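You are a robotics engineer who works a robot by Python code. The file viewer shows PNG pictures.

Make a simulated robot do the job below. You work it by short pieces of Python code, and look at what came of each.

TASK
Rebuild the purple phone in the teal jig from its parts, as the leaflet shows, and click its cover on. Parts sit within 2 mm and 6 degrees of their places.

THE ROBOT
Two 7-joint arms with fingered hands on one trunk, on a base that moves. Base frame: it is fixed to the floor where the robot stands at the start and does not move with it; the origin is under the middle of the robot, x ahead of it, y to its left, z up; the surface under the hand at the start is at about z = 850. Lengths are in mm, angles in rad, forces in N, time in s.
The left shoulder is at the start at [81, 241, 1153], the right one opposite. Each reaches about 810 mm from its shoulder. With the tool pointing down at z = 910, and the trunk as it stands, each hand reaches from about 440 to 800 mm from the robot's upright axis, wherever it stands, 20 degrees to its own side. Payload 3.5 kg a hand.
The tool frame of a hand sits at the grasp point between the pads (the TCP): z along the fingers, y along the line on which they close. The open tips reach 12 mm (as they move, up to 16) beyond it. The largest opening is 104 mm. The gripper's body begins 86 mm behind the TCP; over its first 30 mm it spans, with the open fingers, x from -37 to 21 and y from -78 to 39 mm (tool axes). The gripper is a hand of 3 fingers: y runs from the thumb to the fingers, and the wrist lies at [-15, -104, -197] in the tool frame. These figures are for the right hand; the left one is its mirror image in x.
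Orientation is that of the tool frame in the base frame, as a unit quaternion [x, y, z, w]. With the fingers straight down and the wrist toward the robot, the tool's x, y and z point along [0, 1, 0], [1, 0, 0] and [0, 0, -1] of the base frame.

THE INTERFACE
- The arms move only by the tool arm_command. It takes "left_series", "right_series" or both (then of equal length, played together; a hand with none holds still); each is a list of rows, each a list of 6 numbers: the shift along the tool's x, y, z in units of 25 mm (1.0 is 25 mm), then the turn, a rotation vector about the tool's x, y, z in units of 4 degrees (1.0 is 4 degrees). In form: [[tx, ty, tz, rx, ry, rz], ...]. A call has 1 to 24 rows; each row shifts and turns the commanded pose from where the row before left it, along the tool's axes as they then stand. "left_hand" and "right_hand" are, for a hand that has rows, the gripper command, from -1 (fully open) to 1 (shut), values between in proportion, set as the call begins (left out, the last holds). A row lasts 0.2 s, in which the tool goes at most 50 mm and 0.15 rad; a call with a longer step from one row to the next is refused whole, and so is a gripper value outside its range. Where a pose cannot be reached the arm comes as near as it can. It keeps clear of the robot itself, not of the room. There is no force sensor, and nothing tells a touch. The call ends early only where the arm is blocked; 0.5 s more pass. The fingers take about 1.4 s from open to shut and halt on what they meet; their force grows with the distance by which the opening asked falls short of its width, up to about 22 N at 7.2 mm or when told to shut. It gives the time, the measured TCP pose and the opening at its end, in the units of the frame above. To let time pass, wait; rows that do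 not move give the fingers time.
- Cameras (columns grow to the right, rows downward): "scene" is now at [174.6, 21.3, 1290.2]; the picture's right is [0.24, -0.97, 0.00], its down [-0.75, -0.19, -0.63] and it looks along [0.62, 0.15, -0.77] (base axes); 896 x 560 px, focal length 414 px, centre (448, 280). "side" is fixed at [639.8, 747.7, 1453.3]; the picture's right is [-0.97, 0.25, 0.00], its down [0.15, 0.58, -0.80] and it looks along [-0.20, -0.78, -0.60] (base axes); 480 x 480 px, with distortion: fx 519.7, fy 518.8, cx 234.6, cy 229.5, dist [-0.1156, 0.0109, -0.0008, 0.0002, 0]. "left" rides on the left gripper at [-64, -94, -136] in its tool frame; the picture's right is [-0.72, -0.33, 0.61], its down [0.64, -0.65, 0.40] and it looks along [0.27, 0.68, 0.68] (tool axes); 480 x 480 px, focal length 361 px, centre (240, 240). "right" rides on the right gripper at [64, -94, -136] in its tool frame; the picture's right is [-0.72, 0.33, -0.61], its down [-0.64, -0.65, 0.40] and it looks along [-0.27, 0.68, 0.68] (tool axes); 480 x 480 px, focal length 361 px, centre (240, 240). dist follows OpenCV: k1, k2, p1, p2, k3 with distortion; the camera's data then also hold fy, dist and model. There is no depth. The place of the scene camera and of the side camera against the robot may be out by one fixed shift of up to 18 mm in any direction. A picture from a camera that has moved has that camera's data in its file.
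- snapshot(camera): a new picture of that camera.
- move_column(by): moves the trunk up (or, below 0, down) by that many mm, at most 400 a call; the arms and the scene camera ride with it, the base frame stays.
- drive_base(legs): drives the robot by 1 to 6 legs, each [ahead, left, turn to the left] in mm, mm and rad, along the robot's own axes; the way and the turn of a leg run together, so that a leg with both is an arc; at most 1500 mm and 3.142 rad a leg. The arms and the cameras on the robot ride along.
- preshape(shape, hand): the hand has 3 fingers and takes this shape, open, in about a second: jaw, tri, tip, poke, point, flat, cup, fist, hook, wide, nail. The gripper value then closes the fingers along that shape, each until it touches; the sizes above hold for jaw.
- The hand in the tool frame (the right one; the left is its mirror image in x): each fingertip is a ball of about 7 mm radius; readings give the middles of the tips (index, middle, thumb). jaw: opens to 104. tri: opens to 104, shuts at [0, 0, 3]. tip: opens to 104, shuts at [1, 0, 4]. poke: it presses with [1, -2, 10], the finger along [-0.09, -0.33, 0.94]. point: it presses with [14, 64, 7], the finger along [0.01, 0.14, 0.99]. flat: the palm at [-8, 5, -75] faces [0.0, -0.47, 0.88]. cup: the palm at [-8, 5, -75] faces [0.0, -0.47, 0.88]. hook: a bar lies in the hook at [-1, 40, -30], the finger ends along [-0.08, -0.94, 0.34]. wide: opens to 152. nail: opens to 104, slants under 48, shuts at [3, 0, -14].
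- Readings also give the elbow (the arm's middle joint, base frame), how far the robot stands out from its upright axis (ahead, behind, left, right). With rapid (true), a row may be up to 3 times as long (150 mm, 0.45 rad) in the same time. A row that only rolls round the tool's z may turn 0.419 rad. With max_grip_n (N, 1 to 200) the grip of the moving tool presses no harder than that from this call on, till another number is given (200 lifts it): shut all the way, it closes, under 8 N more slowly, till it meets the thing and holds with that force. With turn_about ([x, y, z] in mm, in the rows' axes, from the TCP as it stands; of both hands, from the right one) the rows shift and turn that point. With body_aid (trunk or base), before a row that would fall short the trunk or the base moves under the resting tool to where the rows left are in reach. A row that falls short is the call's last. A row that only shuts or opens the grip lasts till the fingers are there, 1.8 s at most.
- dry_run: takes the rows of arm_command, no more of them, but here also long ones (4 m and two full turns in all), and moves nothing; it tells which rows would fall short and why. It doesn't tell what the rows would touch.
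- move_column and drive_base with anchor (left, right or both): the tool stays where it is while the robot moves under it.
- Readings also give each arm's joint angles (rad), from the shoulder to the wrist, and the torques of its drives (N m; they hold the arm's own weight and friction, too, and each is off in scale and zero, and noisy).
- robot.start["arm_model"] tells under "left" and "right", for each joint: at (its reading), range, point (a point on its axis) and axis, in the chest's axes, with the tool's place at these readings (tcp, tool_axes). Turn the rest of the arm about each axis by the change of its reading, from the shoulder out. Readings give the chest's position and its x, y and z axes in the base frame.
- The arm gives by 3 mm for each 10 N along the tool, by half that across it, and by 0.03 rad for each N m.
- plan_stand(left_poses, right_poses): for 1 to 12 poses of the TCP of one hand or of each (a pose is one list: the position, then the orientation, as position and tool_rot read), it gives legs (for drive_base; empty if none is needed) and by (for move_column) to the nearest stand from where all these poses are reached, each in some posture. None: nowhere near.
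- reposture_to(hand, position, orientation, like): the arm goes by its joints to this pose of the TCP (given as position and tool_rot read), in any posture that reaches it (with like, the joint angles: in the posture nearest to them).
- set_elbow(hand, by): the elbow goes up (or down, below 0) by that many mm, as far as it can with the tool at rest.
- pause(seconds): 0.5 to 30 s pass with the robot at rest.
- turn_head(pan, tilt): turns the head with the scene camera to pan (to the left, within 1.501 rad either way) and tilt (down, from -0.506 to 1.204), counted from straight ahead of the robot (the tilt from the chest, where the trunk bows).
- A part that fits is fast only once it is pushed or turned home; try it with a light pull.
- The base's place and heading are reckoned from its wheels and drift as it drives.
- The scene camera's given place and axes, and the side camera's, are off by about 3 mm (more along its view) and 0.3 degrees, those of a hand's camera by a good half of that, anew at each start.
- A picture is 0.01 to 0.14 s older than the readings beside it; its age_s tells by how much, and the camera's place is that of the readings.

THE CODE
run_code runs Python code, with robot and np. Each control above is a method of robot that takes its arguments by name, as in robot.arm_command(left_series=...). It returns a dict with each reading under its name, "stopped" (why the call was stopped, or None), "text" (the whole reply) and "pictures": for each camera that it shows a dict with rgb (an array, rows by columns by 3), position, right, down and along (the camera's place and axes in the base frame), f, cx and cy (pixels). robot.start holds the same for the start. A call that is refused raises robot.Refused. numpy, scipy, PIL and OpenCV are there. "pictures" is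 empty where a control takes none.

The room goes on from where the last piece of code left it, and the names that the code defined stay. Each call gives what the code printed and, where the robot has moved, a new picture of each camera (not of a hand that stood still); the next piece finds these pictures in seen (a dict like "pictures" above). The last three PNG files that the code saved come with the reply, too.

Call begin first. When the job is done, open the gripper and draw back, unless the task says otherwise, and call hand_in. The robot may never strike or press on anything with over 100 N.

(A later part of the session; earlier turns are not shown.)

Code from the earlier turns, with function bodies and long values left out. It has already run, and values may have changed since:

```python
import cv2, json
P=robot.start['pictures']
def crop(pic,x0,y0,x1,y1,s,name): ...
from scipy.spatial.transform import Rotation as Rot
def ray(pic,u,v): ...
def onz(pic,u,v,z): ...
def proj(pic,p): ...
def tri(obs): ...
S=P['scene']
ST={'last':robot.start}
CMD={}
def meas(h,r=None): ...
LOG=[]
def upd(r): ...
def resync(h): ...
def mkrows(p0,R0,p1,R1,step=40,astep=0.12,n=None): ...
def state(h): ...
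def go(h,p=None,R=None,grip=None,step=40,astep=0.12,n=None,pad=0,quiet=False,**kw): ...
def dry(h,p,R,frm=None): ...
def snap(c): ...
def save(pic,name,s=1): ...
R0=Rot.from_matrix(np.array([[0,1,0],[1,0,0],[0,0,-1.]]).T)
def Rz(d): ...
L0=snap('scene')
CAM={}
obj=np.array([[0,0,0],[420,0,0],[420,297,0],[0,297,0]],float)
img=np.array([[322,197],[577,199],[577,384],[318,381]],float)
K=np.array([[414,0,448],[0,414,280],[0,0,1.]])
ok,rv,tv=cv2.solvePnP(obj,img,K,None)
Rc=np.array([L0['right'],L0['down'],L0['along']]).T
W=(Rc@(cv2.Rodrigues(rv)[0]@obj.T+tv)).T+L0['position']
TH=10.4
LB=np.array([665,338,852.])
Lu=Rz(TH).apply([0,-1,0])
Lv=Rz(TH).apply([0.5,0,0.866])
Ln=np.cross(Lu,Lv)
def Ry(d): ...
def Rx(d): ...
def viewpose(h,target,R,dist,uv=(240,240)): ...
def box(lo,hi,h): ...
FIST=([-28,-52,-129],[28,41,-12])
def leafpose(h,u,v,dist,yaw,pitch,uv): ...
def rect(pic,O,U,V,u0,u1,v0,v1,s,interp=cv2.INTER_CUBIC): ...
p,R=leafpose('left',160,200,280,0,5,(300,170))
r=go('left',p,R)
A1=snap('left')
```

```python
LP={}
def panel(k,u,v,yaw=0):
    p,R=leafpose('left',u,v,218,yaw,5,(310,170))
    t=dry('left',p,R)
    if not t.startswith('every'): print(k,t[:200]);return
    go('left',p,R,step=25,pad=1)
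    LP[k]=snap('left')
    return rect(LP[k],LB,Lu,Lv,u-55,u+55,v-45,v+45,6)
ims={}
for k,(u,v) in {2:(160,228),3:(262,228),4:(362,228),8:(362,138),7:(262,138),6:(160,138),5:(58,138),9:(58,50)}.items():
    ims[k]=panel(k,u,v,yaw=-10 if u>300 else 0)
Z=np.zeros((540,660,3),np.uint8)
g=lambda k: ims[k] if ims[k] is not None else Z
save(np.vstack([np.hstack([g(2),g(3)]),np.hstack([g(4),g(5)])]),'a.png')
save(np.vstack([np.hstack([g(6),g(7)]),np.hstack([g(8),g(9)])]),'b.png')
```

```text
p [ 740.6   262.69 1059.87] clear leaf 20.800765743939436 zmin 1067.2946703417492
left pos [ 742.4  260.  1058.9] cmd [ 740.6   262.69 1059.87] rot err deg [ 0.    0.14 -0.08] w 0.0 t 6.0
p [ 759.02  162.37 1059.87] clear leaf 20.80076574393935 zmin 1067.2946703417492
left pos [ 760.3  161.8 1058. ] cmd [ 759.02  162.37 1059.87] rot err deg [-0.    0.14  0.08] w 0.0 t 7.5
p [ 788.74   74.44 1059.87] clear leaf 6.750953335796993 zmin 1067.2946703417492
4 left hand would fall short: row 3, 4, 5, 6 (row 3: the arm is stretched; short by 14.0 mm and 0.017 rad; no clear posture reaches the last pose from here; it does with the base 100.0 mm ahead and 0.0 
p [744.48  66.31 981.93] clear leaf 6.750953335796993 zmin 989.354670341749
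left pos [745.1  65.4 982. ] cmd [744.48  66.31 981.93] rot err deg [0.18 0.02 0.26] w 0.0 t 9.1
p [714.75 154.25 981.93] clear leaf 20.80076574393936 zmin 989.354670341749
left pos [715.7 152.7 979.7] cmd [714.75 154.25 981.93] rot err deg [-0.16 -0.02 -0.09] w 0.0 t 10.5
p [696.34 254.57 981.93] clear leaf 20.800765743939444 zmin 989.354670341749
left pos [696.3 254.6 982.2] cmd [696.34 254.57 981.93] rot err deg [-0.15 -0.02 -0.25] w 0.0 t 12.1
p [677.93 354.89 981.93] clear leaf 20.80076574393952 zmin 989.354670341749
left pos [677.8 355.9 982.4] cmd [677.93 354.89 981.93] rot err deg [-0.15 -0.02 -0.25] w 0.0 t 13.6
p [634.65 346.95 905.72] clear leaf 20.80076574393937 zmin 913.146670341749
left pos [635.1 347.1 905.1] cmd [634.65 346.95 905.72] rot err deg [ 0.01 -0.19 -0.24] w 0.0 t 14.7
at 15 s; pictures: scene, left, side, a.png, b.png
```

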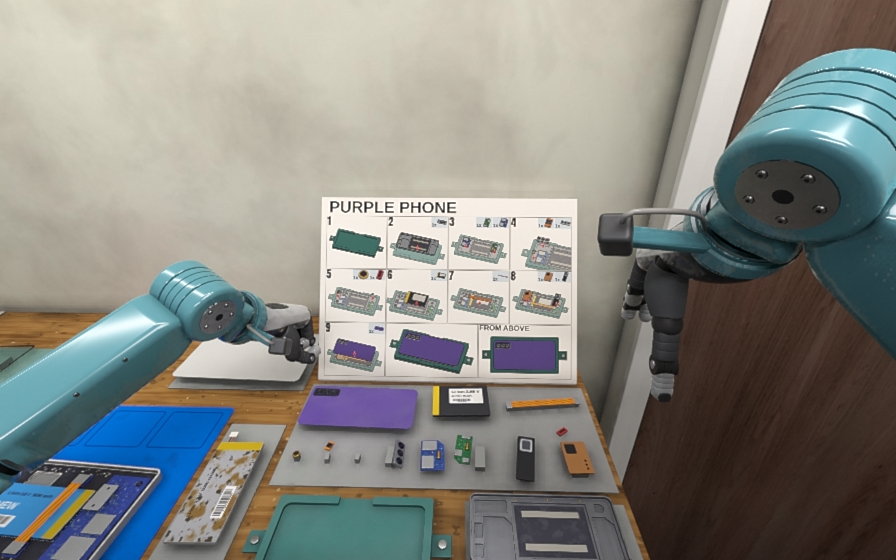

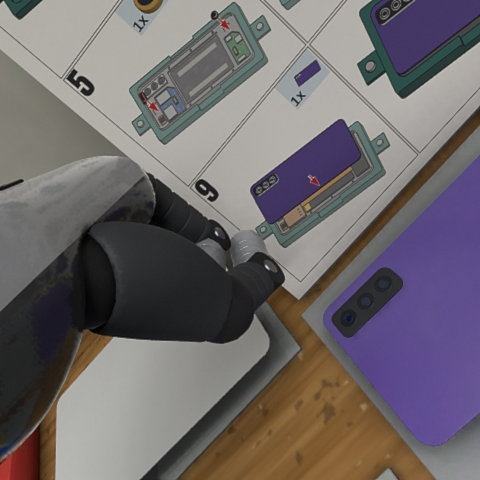

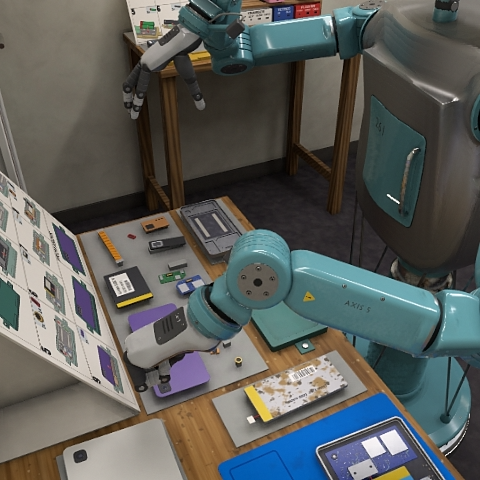

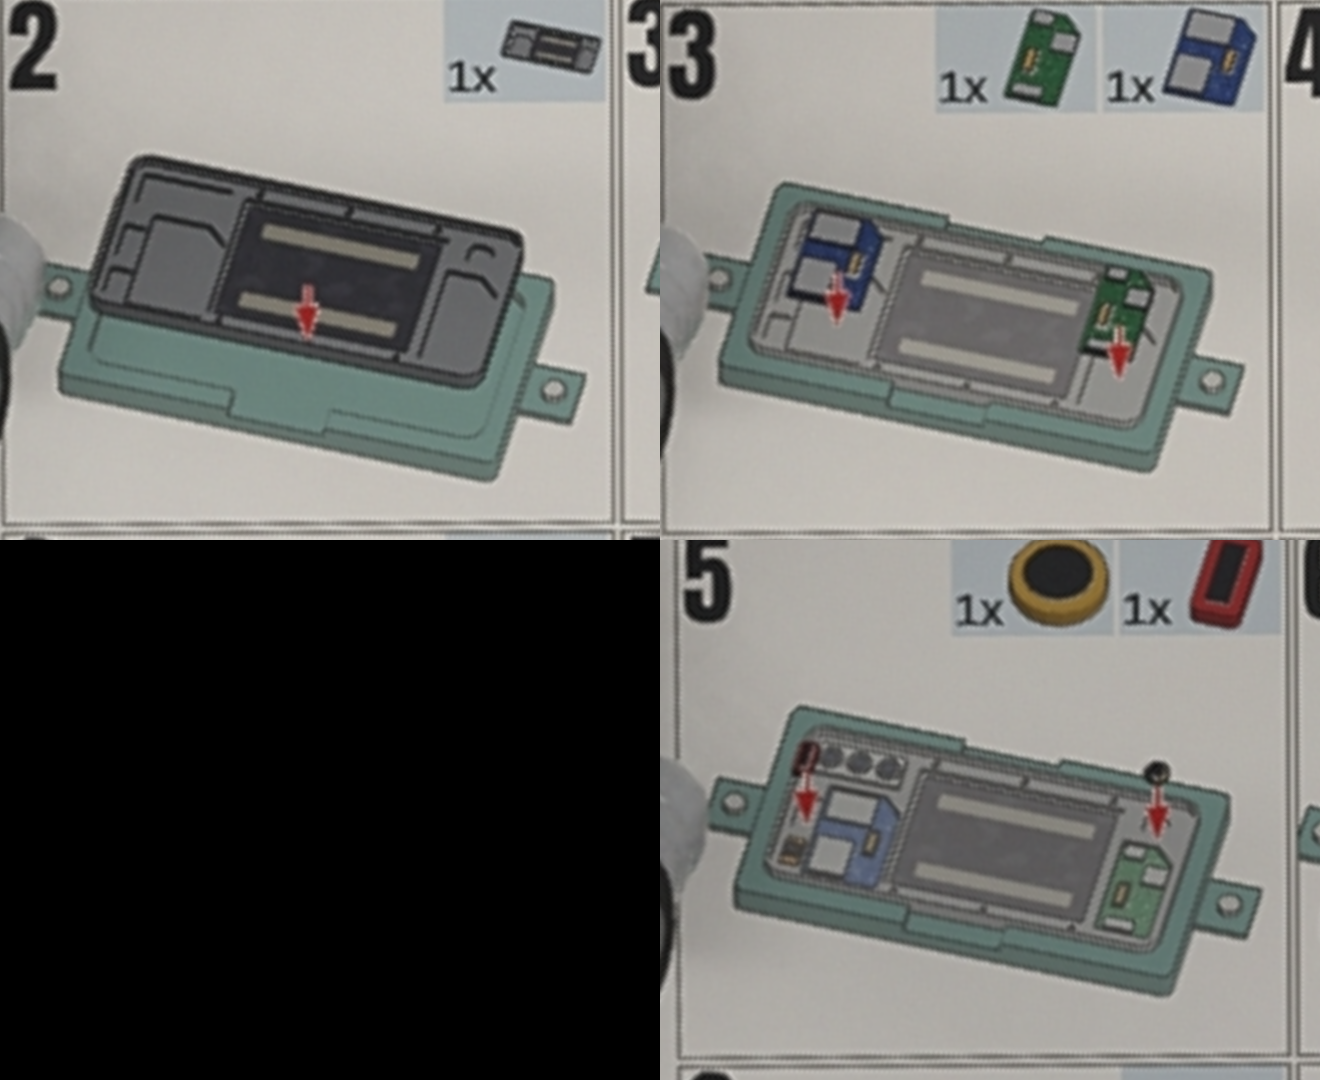

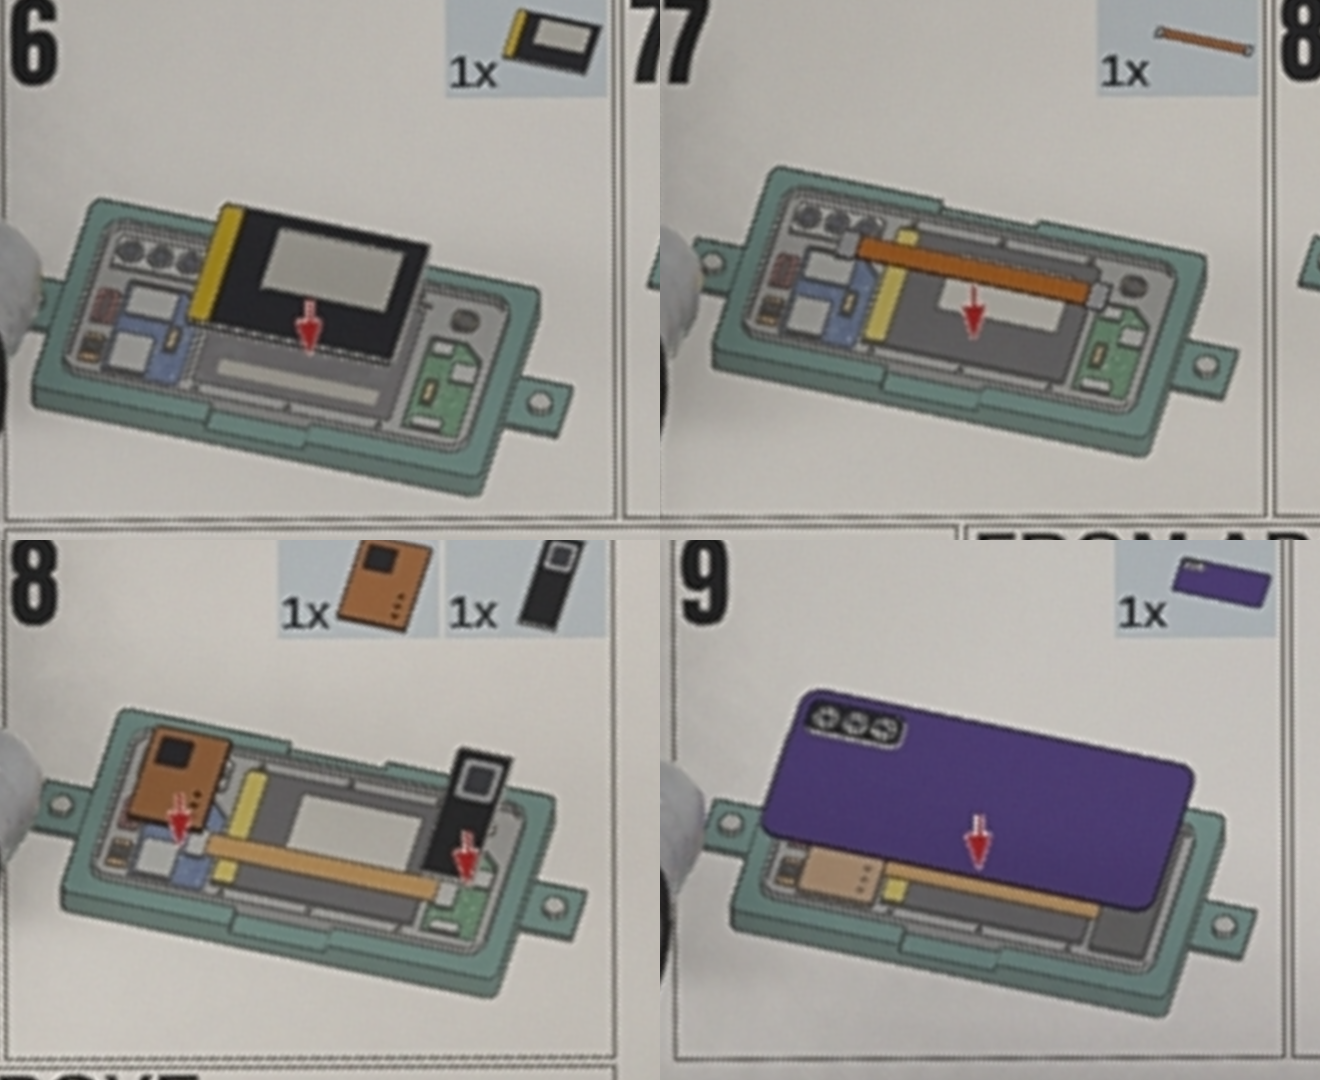

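```python
go('left',[630,300,1000],Ry(-5)*R0)
p,R=leafpose('left',362,228,250,0,5,(330,130))
print(dry('left',p,R)[:200])
go('left',p,R,pad=1)
LP[4]=snap('left')
save(rect(LP[4],LB,Lu,Lv,305,420,180,275,9),'a.png')
go('left',[600,200,1020],R0)
for yaw in(-60,-30,0,30,60):
  for pit,rol in((0,0),(20,0),(35,0),(40,-15)):
    R=Rz(yaw)*Ry(pit)*Rx(rol)*R0
    look=R.apply(CAM['left'][1][:,2])
    out=[]
    for tg in([440,185,860],[560,280,860],[580,90,860],[490,-30,860]):
        p=viewpose('left',tg,R,240,(290,190))
        out.append(dry('left',p,R).startswith('every'))
    print(yaw,pit,rol,look,out)
```

```text
left pos [630.4 299.7 998.3] cmd [ 630.  300. 1000.] rot err deg [-0.07 -0.11 -0.25] w 0.0 t 15.8
p [ 746.67   89.71 1070.83] clear leaf 48.158062809694655 zmin 1078.2570841969023
every row is in reach
left fingertips at the last pose, as now bent (base frame): [[738.0, 84.0, 1126.0], [736.0, 99.0, 1126.0], [764.0, 69.0, 1090.0]]
left pos [ 746.1   90.3 1070.1] cmd [ 746.67   89.71 1070.83] rot err deg [-0.15 -0.02 -0.25] w 0.0 t 18.1
left pos [ 599.6  200.  1018.2] cmd [ 600.  200. 1020.] rot err deg [ 0.32 -0.49  0.16] w 0.0 t 19.5
-60 0 0 [ 0.57 -0.46 -0.68] [True, True, True, True]
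-60 20 0 [ 0.44 -0.22 -0.87] [True, True, True, True]
-60 35 0 [ 0.32 -0.01 -0.95] [True, True, True, True]
-60 40 -15 [ 0.1  -0.01 -0.99] [True, True, False, True]
-30 0 0 [ 0.73 -0.11 -0.68] [True, True, True, True]
-30 20 0 [ 0.49  0.03 -0.87] [True, True, True, True]
-30 35 0 [ 0.28  0.15 -0.95] [True, True, True, True]
-30 40 -15 [ 0.09  0.04 -0.99] [True, True, True, True]
0 0 0 [ 0.68  0.27 -0.68] [False, True, True, True]
0 20 0 [ 0.41  0.27 -0.87] [True, True, True, True]
0 35 0 [ 0.17  0.27 -0.95] [True, True, True, True]
0 40 -15 [ 0.06  0.08 -0.99] [True, True, True, True]
30 0 0 [ 0.46  0.57 -0.68] [False, True, True, True]
30 20 0 [ 0.22  0.44 -0.87] [True, True, True, True]
30 35 0 [ 0.01  0.32 -0.95] [True, True, True, True]
30 40 -15 [ 0.01  0.1  -0.99] [True, True, True, True]
60 0 0 [ 0.11  0.73 -0.68] [True, True, True, True]
60 20 0 [-0.03  0.49 -0.87] [True, True, True, True]
60 35 0 [-0.15  0.28 -0.95] [True, True, True, True]
60 40 -15 [-0.04  0.09 -0.99] [True, True, True, True]
at 20 s; pictures: scene, left, side, a.png
```

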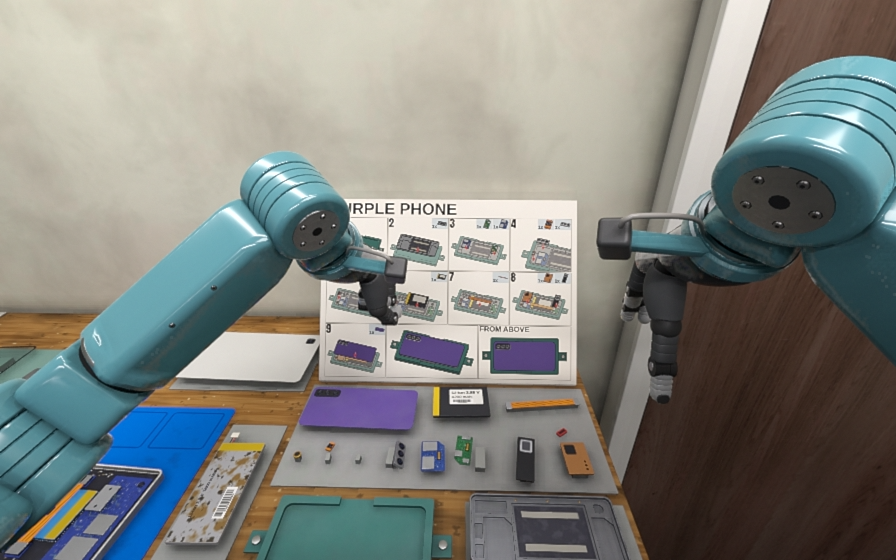

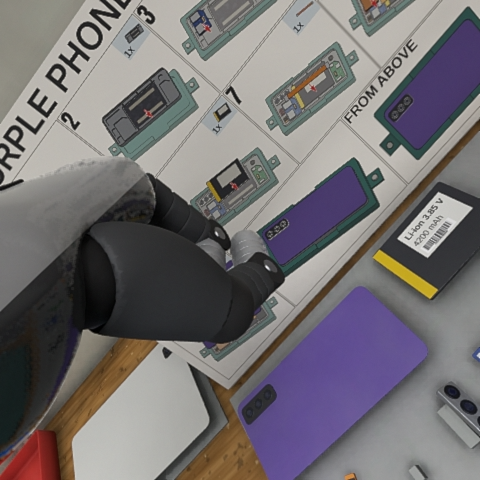

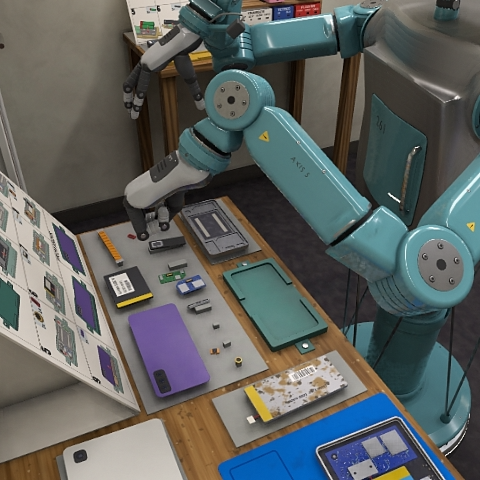

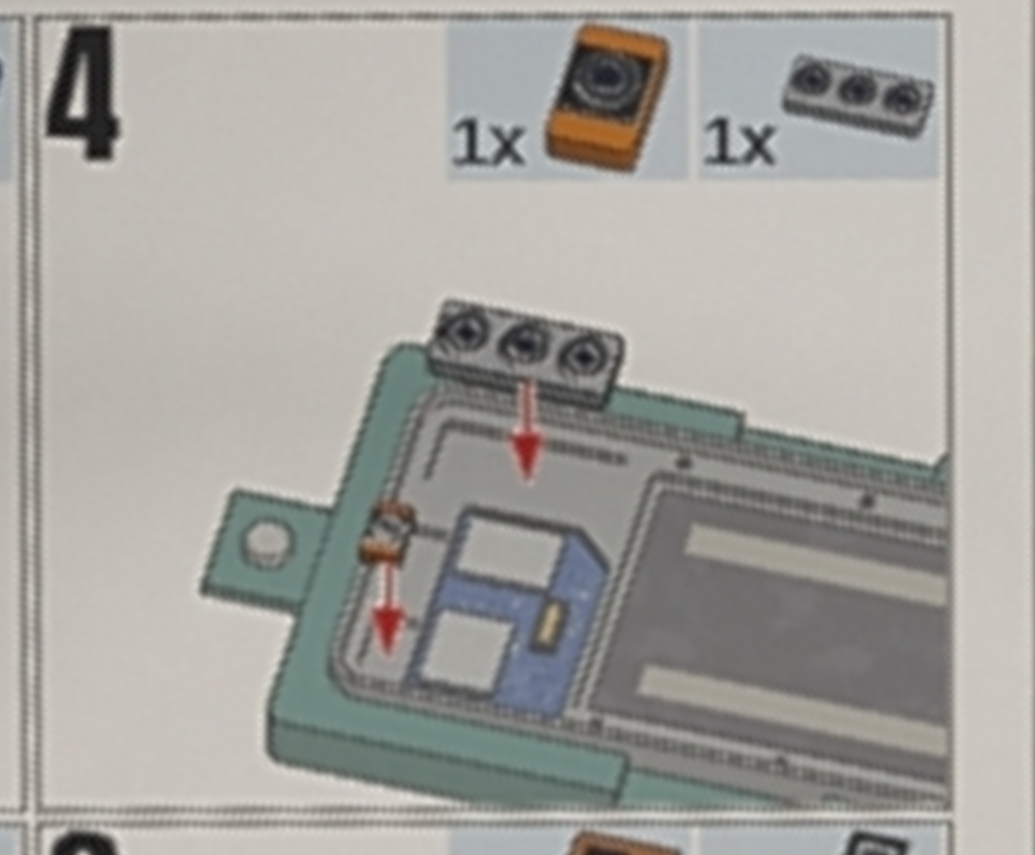

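```python
upd(robot.turn_head(pan=0.22,tilt=0.85))
print(dry('right',[500,-300,1060],R0)[:100])
go('right',[500,-300,1060],R0)
TO=np.array([438,185,0.]);TU=Rz(TH).apply([0,-1,0]);TV=Rz(TH).apply([1,0,0]);TZ=np.array([0,0,1.])
def T(u,v,z): return TO+u*TU+v*TV+z*TZ
def toT(p): p=np.array(p)-TO; return np.stack([p@TU,p@TV,p@TZ],-1)
def top(pic,u0,u1,v0,v1,z,s,grid=10):
    im=rect(pic,T(0,0,z),TU,TV,u0,u1,v0,v1,s).copy()
    if grid:
        for u in np.arange(np.ceil(u0/grid)*grid,u1,grid):
            x=int(round((u-u0)*s));cv2.line(im,(x,0),(x,8),(255,255,0),1);cv2.putText(im,'%d'%u,(x-10,20),0,0.38,(255,255,0),1)
            for v in np.arange(np.ceil(v0/grid)*grid,v1,grid):
                cv2.circle(im,(x,int(round((v1-v)*s))),1,(255,255,0),-1)
        for v in np.arange(np.ceil(v0/grid)*grid,v1,grid):
            y=int(round((v1-v)*s));cv2.line(im,(0,y),(8,y),(255,255,0),1);cv2.putText(im,'%d'%v,(10,y+4),0,0.38,(255,255,0),1)
    return im
for n,uv in dict(coin=(321,254),cam3=(418,255),blue=(449,257),green=(479,253),spk=(539,262),orange=(587,262),red=(576,241),flex=(559,216),batt=(478,211),cover=(378,214),frame=(552,319)).items(): print(n,toT(onz(S,*uv,860)))
SV={}
def survey(k,u,v,yaw,pit=40,rol=-15,dist=240,uv=(320,220),h='left'):
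    R=Rz(yaw)*Ry(pit)*Rx(rol)*R0
    p=viewpose(h,T(u,v,860),R,dist,uv)
    B=R.apply(box(*FIST,h))+p
    t=dry(h,p,R)
    if not t.startswith('every') or B[:,2].min()<885: print(k,t[:200],B[:,2].min());return
    go(h,p,R,pad=2)
    SV[k]=snap(h);return SV[k]
survey('jig',0,0,0,dist=260)
survey('p1',-50,115,0)
survey('p2',70,115,0)
save(top(SV['jig'],-120,120,-70,70,860,5),'a.png')
save(top(SV['p1'],-120,60,70,170,860,7),'b.png')
save(top(SV['p2'],0,180,70,170,860,7),'c.png')
```

```text
every row is in reach
right fingertips at the last pose, as now bent (base frame): [[558.0, -294.0, 
right pos [ 500.3 -300.  1058.3] cmd [ 500. -300. 1060.] rot err deg [-0.08 -0.08  0.  ] w 103.8 t 22.4
coin [-91.66 100.32 860.  ]
cam3 [ 45.82 107.11 860.  ]
blue [ 89.84 106.06 860.  ]
green [131.91 116.46 860.  ]
spk [215.69 104.58 860.  ]
orange [282.5  108.82 860.  ]
red [272.64 149.36 860.  ]
flex [253.66 202.28 860.  ]
batt [128.93 205.94 860.  ]
cover [-25.39 189.16 860.  ]
frame [224.63   9.46 860.  ]
left pos [419.7 243.3 943.7] cmd [416.79 244.33 945.78] rot err deg [-0.12 -0.03  0.04] w 0.0 t 24.2
left pos [521.7 311.1 924.5] cmd [520.73 311.65 925.95] rot err deg [-0.07 -0.01  0.19] w 0.0 t 25.6
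left pos [543.3 195.2 927.2] cmd [542.4  193.62 925.95] rot err deg [-0.1  -0.11  0.3 ] w 0.0 t 26.7
at 27 s; pictures: scene, right, left, side, a.png, b.png, c.png
```

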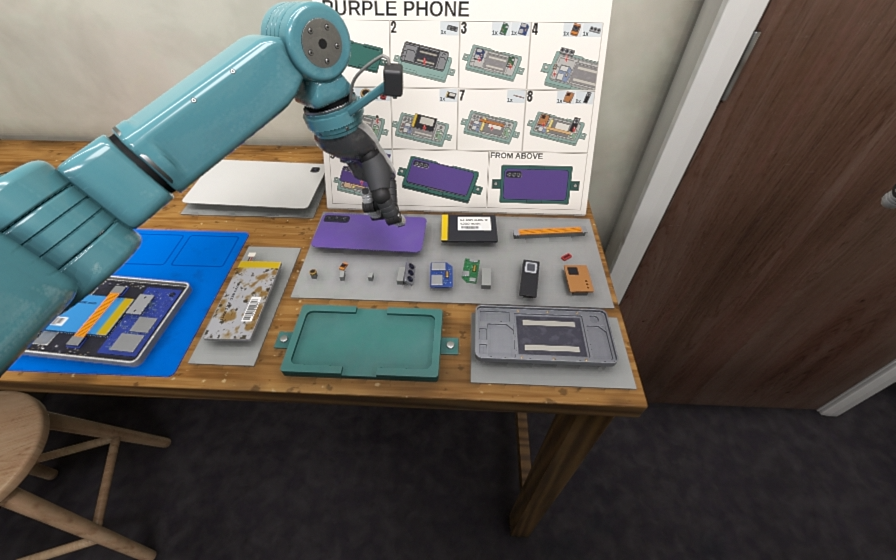

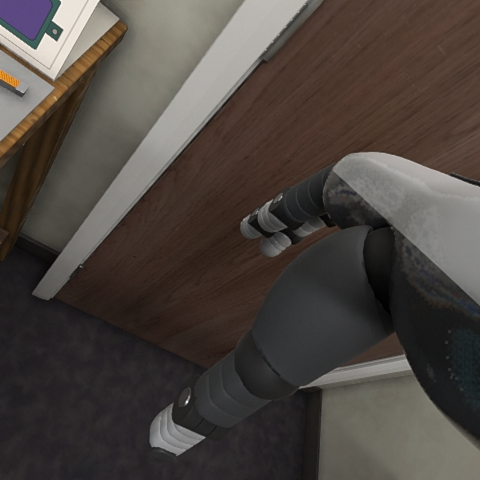

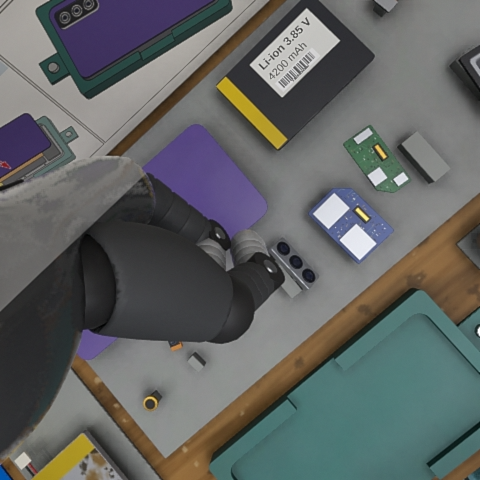

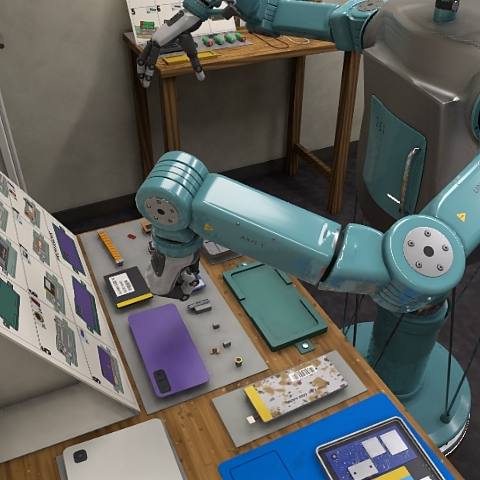

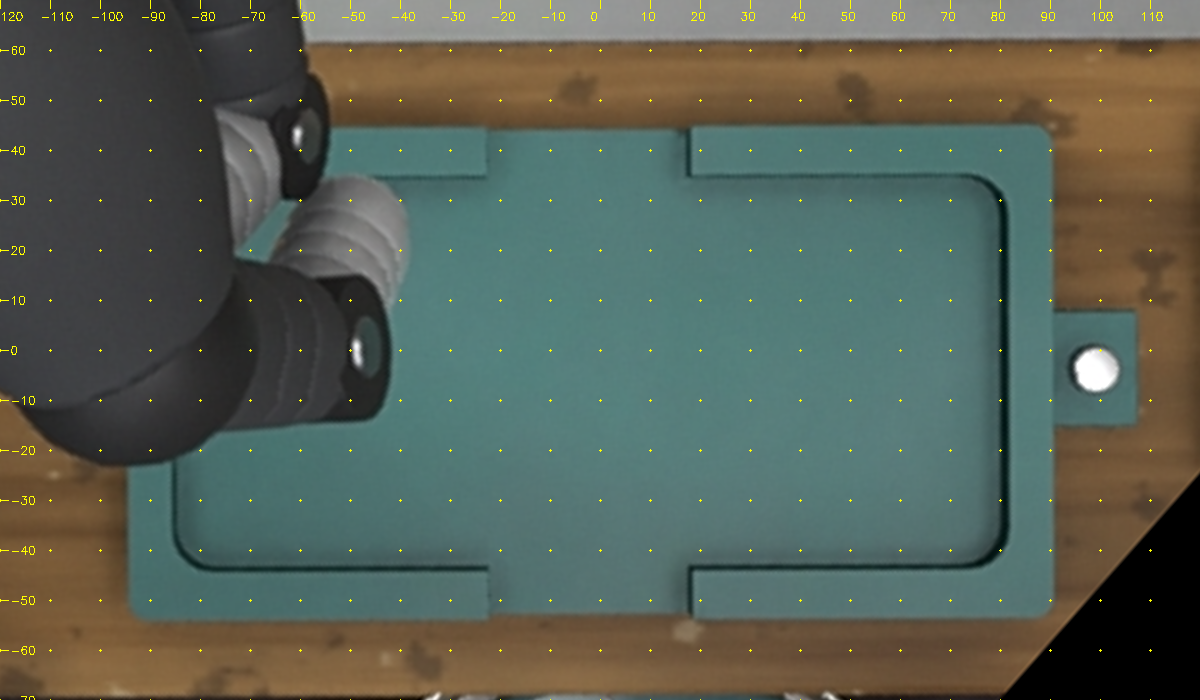

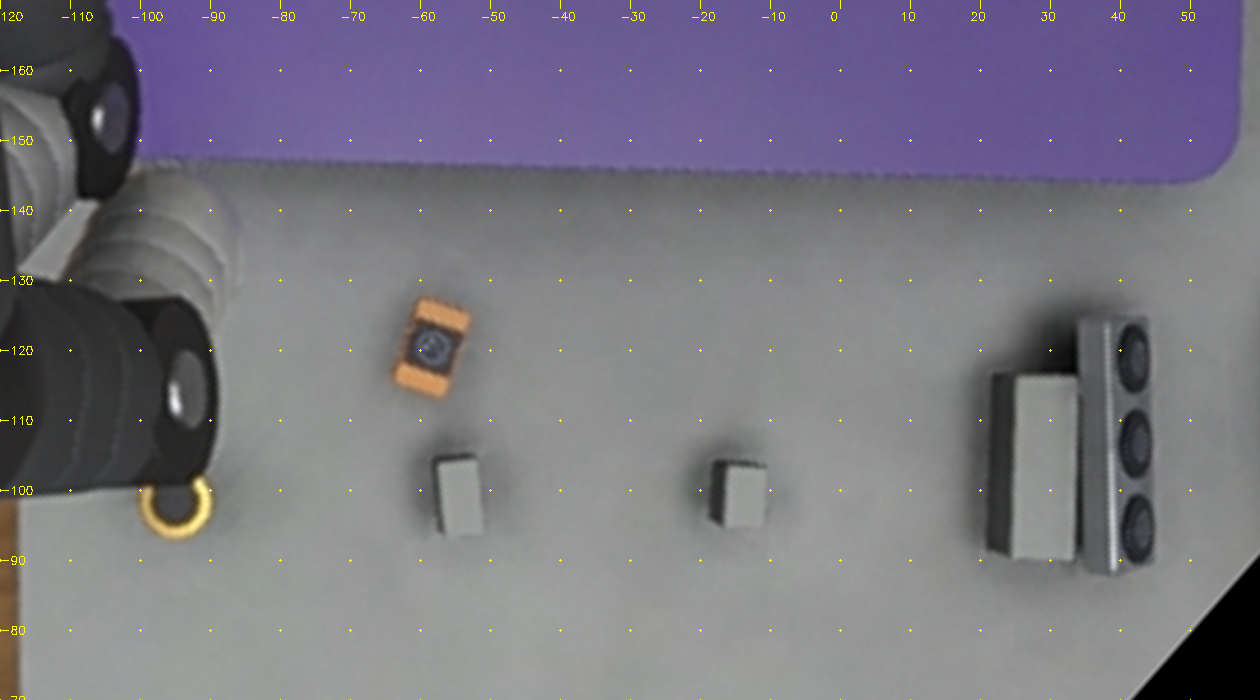

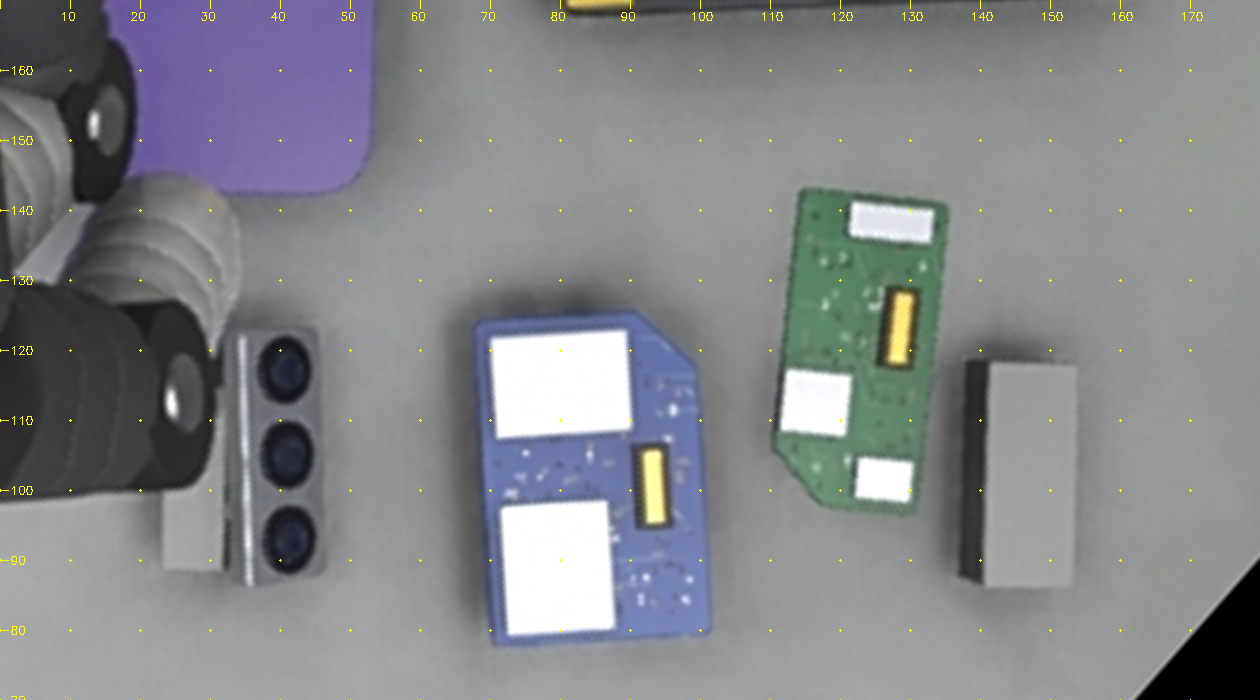

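```python
print(ST['last']['text'])
survey('p3',215,120,-20)
survey('p4',260,160,-20)
survey('frame',222,5,-20,dist=260)
for k in('p3','p4','frame'): print(k,k in SV)
save(top(SV['p3'],140,320,60,180,860,7),'a.png')
if 'p4' in SV: save(top(SV['p4'],170,330,110,230,860,7),'b.png')
save(top(SV['frame'],130,320,-50,60,865,7),'c.png')
print(ST['last']['text'])
```

```text
clock: 26.7
left_position: [543.3, 195.2, 927.2]
left_tool_rot: [0.626, 0.692, -0.327, -0.151]
left_grip_width: 0.0
left_shape: fist
left_fingertips: [[-5.4, -4.7, -56.9], [9.7, -7.4, -56.8], [-19.8, 17.5, -18.7]]
left_joint angles: [1.361, 0.541, -0.929, 1.255, 1.309, -1.778, 0.754]
left_joint torques: [14.14, -0.16, 5.39, 3.26, 0.21, 0.24, 0.13]
left_elbow: [337.4, 377.2, 1066.4]
right_position: [501.0, -297.6, 1058.1]
right_tool_rot: [0.707, 0.707, -0.001, 0.001]
right_grip_width: 103.8
right_shape: jaw
right_fingertips: [[5.8, 58.1, 2.8], [-10.8, 58.6, 3.5], [0.4, -58.3, 2.3]]
right_joint angles: [1.414, 1.101, -0.798, 2.098, 1.168, -1.642, 0.819]
right_joint torques: [9.41, 3.07, 5.78, -1.07, -0.32, 0.38, 0.22]
right_elbow: [234.4, -499.5, 1122.3]
left joints allow a turn about the tool's z of: [1.222, -1.222]
trunk travel left (down, up): [-250.0, 504.0]
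robot x, y, heading: [-1.2, 1.0, -0.005]
stands out: [634.0, 240.0, 454.0, 575.0]
chest position: [59.8, 0.4, 1157.4]
chest axes: [[0.9854, 0.0, -0.17], [-0.0001, 1.0, -0.0004], [0.17, 0.0004, 0.9854]]
head pan, tilt: [0.222, 0.848]
p3 left hand would fall short: row 6 (row 6: the arm is stretched; short by 11.0 mm and 0.017 rad; the last pose is in reach with the trunk moved by -50.0 mm; with body_aid the robot looks for a place fr 902.9281785909016
p4 left hand would fall short: row 4, 5, 6 (row 4: the arm is stretched; short by 12.0 mm and 0.017 rad; no clear posture reaches the last pose from here; it does with the base 100.0 mm ahead and 0.0 to  902.9281785909016
left pos [484.   31.6 944.8] cmd [483.35  30.55 945.78] rot err deg [ 0.23 -0.21  0.33] w 0.0 t 28.2
p3 False
p4 False
frame True
Traceback (most recent call last):
  File "code10", line 7, in <module>
    save(top(SV['p3'],140,320,60,180,860,7),'a.png')
             ~~^^^^^^
KeyError: 'p3'
at 28 s; pictures: scene, left, side
```

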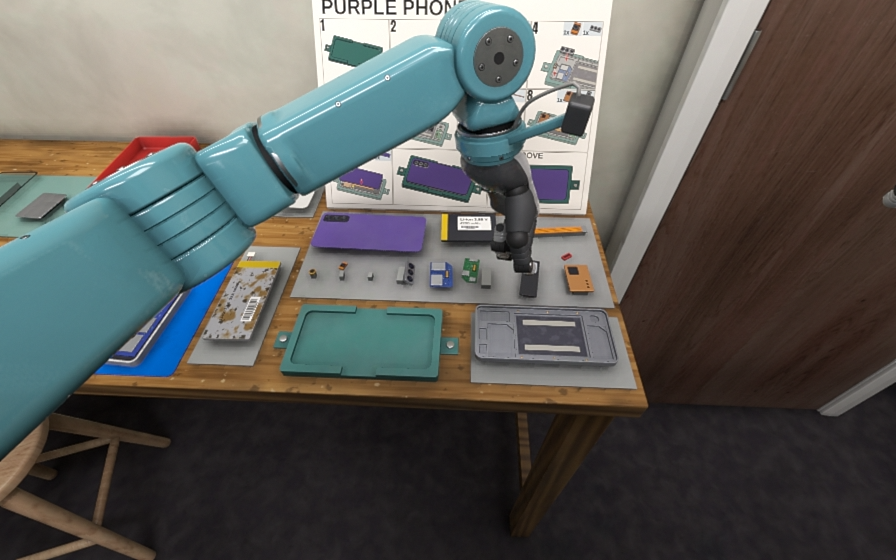

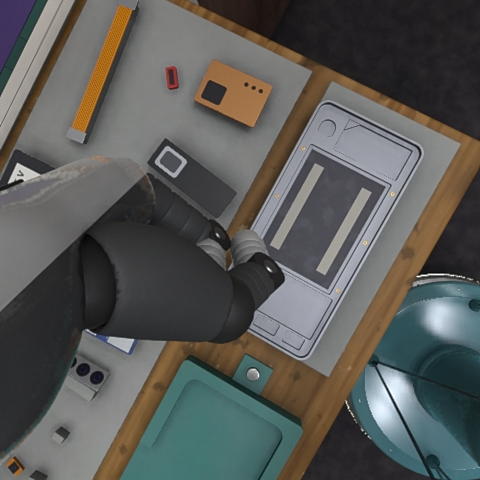

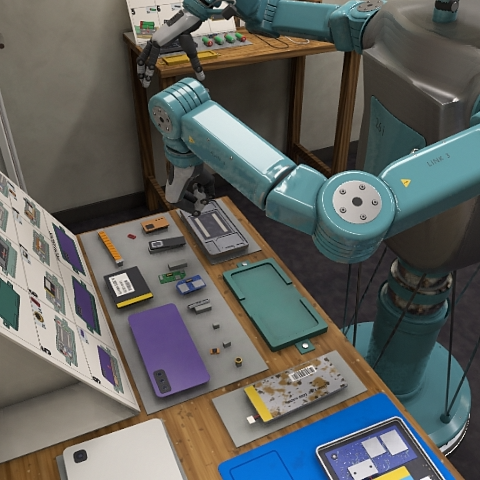

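```python
save(top(SV['frame'],130,320,-50,60,865,7),'c.png')
survey('p5',-20,185,0,pit=25,rol=-10,dist=260,uv=(330,220))
survey('p6',120,190,0,pit=25,rol=-10,dist=250,uv=(330,220))
go('left',[520,330,1020],R0)
upd(robot.preshape(shape='fist',hand='right'))
survey('p3',250,125,20,rol=15,uv=(160,220),h='right')
survey('p4',240,180,20,pit=28,rol=15,uv=(160,220),h='right')
survey('frameR',222,5,20,rol=15,uv=(140,200),h='right',dist=250)
if 'p3' in SV: save(top(SV['p3'],150,320,60,220,860,6),'a.png')
if 'frameR' in SV:save(top(SV['frameR'],130,320,-50,60,865,7),'b.png')
```

```text
left pos [580.3 296.8 941.2] cmd [579.63 298.21 942.4 ] rot err deg [0.13 0.01 0.08] w 0.0 t 30.4
left pos [611.8 160.8 931.3] cmd [612.14 160.56 932.71] rot err deg [0.01 0.02 0.27] w 0.0 t 32.0
left pos [ 520.   328.8 1018.2] cmd [ 520.  330. 1020.] rot err deg [0. 0. 0.] w 0.0 t 33.6
p3 right hand would fall short: row 6 (row 6: the arm is stretched; short by 8.0 mm and 0.017 rad; the last pose is in reach with the trunk moved by -50.0 mm; with body_aid the robot looks for a place fr 903.3478099091859
p4 right hand would fall short: row 6 (row 6: the arm is stretched; short by 8.0 mm and 0.017 rad; the last pose is in reach with the trunk moved by -50.0 mm; with body_aid the robot looks for a place fr 905.15186440443
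right pos [ 484.  -110.7  931. ] cmd [ 484.86 -112.14  933.33] rot err deg [-0.15  0.03  0.19] w 0.0 t 37.3
at 37 s; pictures: scene, right, left, side, c.png, b.png
```

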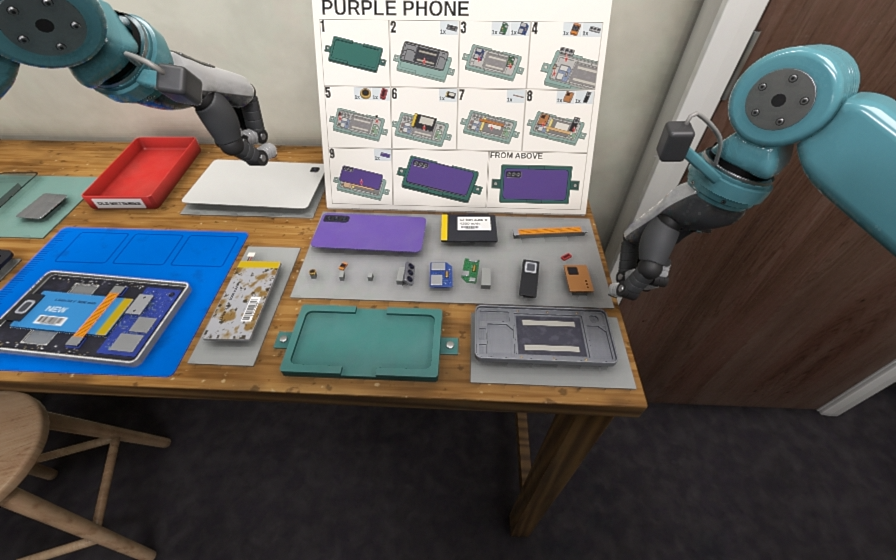

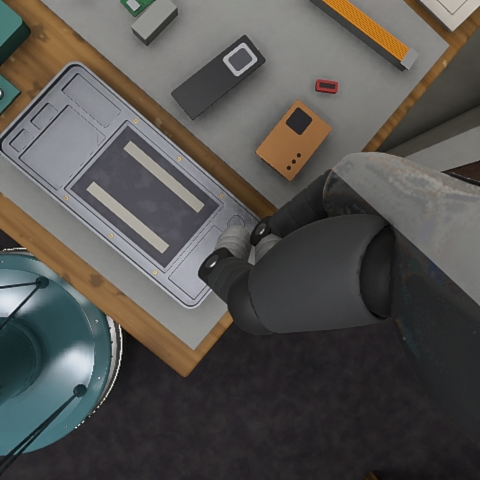

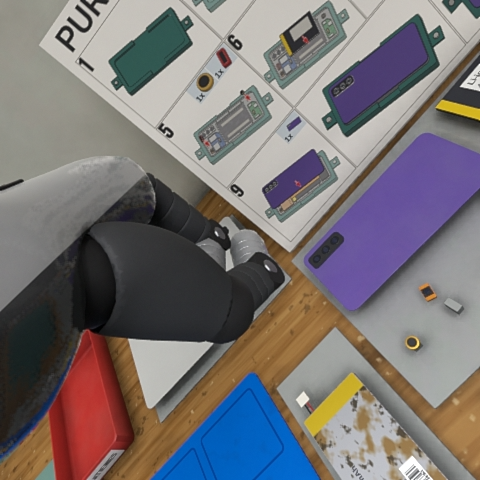

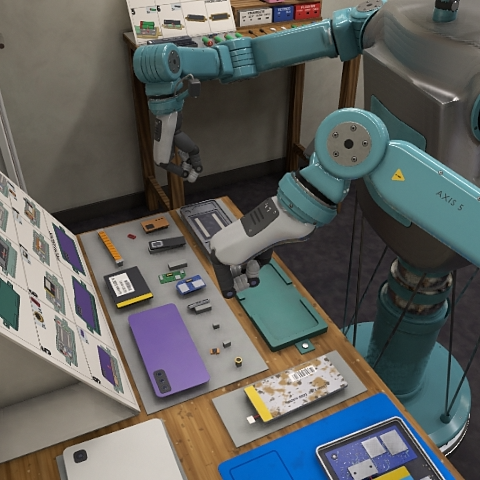

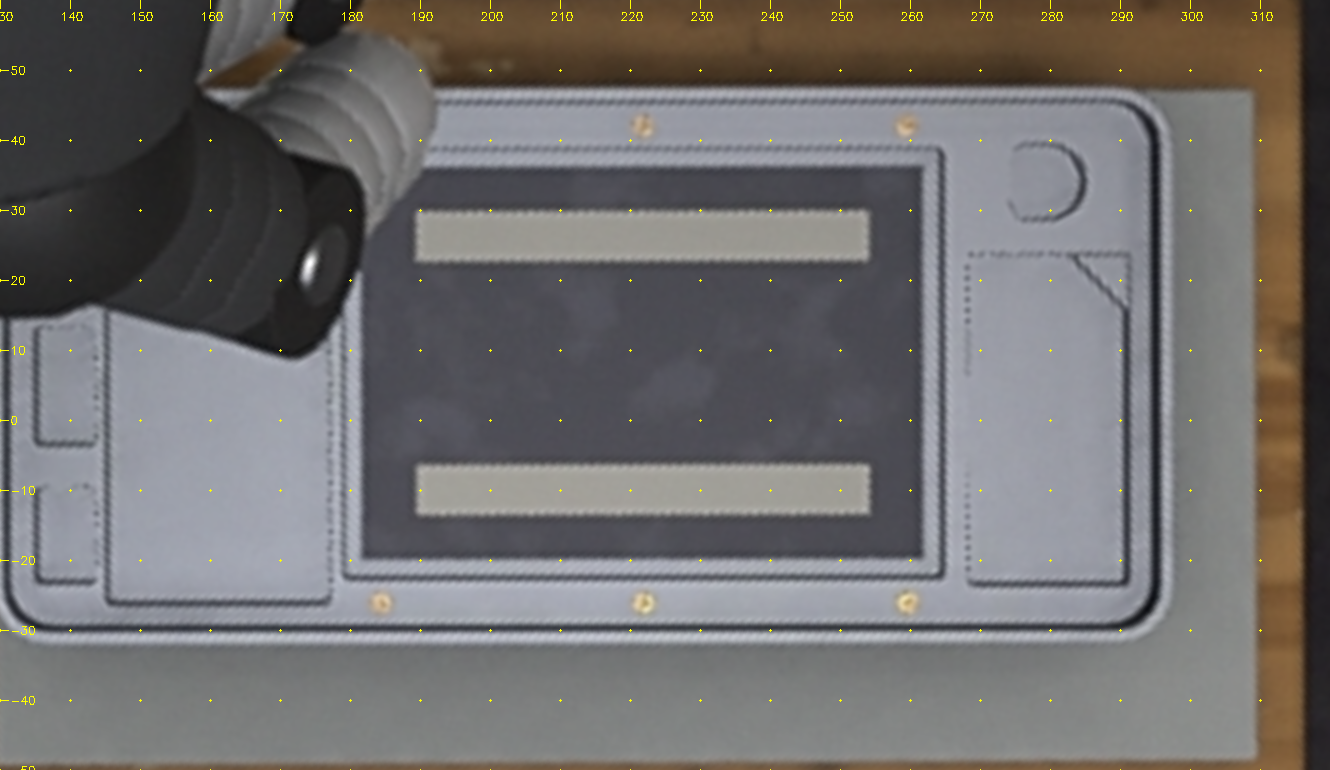

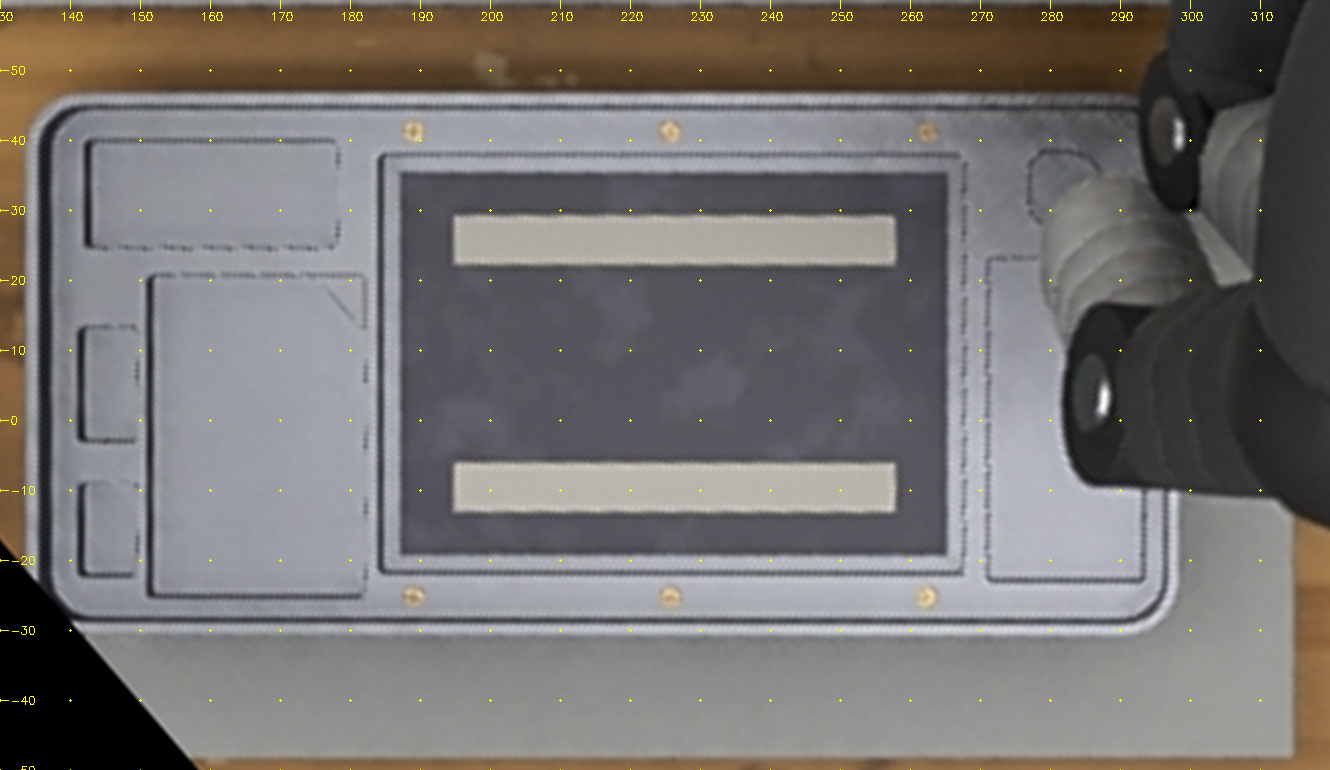

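```python
def clearance(h,p,R,shape=FIST):
    sg=-1 if h=='left' else 1
    B=R.apply(box(*shape,h))+p
    ex=R.apply(np.array([[sg*64,-94,-136],[sg*-15,-104,-197.]]))+p
    rad=np.r_[np.zeros(8),28,60];A=np.vstack([B,ex])
    return (((A-LB)@Ln)-rad).min(),(A[:,2]-rad).min()
CAL=[]
def settle(s=0.5): return upd(robot.pause(seconds=s))
def calview(h,u,v,yaw,pit,rol=0,dist=240,uv=None,z=860):
    uv=uv or ((330,220) if h=='left' else (150,220))
    R=Rz(yaw)*Ry(pit)*Rx(rol)*R0
    p=viewpose(h,T(u,v,z),R,dist,uv)
    cl,cz=clearance(h,p,R)
    # path check
    p0,Ra=CMD[h];dr=(Ra.inv()*R).as_rotvec()
    for s in np.linspace(0,1,8)[1:]:
        a,b=clearance(h,p0+(p-p0)*s,Ra*Rot.from_rotvec(dr*s));cl=min(cl,a);cz=min(cz,b)
    if cl<20 or cz<888: print('skip clear',h,u,v,yaw,pit,round(cl),round(cz));return
    t=dry(h,p,R)
    if not t.startswith('every'): print('skip reach',h,u,v,yaw,pit,t[30:110]);return
    r=go(h,p,R,quiet=True);settle(0.6)
    pic=snap(h);CAL.append(LOG[-1]);return pic
n0=len(CAL)
for a in [(222,5,0,35,15,250),(222,5,-35,30,0,250),(222,5,-35,5,0,260),(250,130,-30,10,0,250),(250,130,0,5,0,260),(250,130,20,20,10,240),(240,180,30,10,0,260),(250,130,60,15,0,250),(222,5,60,30,0,250),(222,5,90,10,0,260),(222,5,110,25,0,260),(130,110,90,10,0,260),(60,110,70,15,0,250),(30,0,70,20,0,260),(30,0,30,30,10,260),(100,110,30,10,0,260),(150,60,20,20,0,340)]:
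    calview('right',*a)
print(len(CAL)-n0)
def sheet(pics,name,cols=4,s=0.75):
    ims=[cv2.resize(np.asarray(p['rgb'] if isinstance(p,dict) else p).astype(np.uint8),None,fx=s,fy=s,interpolation=cv2.INTER_AREA if s<1 else cv2.INTER_CUBIC) for p in pics]
    while len(ims)%cols: ims.append(np.zeros_like(ims[0]))
    save(np.vstack([np.hstack(ims[i:i+cols]) for i in range(0,len(ims),cols)]),name)
sheet([c[1] for c in CAL[n0:]],'a.png')
```

```text
skip reach right 130 110 90 10 ow 6 (row 6: the arm is stretched; short by 3.0 mm and 0.017 rad; another postur
16
at 67 s; pictures: scene, right, side, a.png
```

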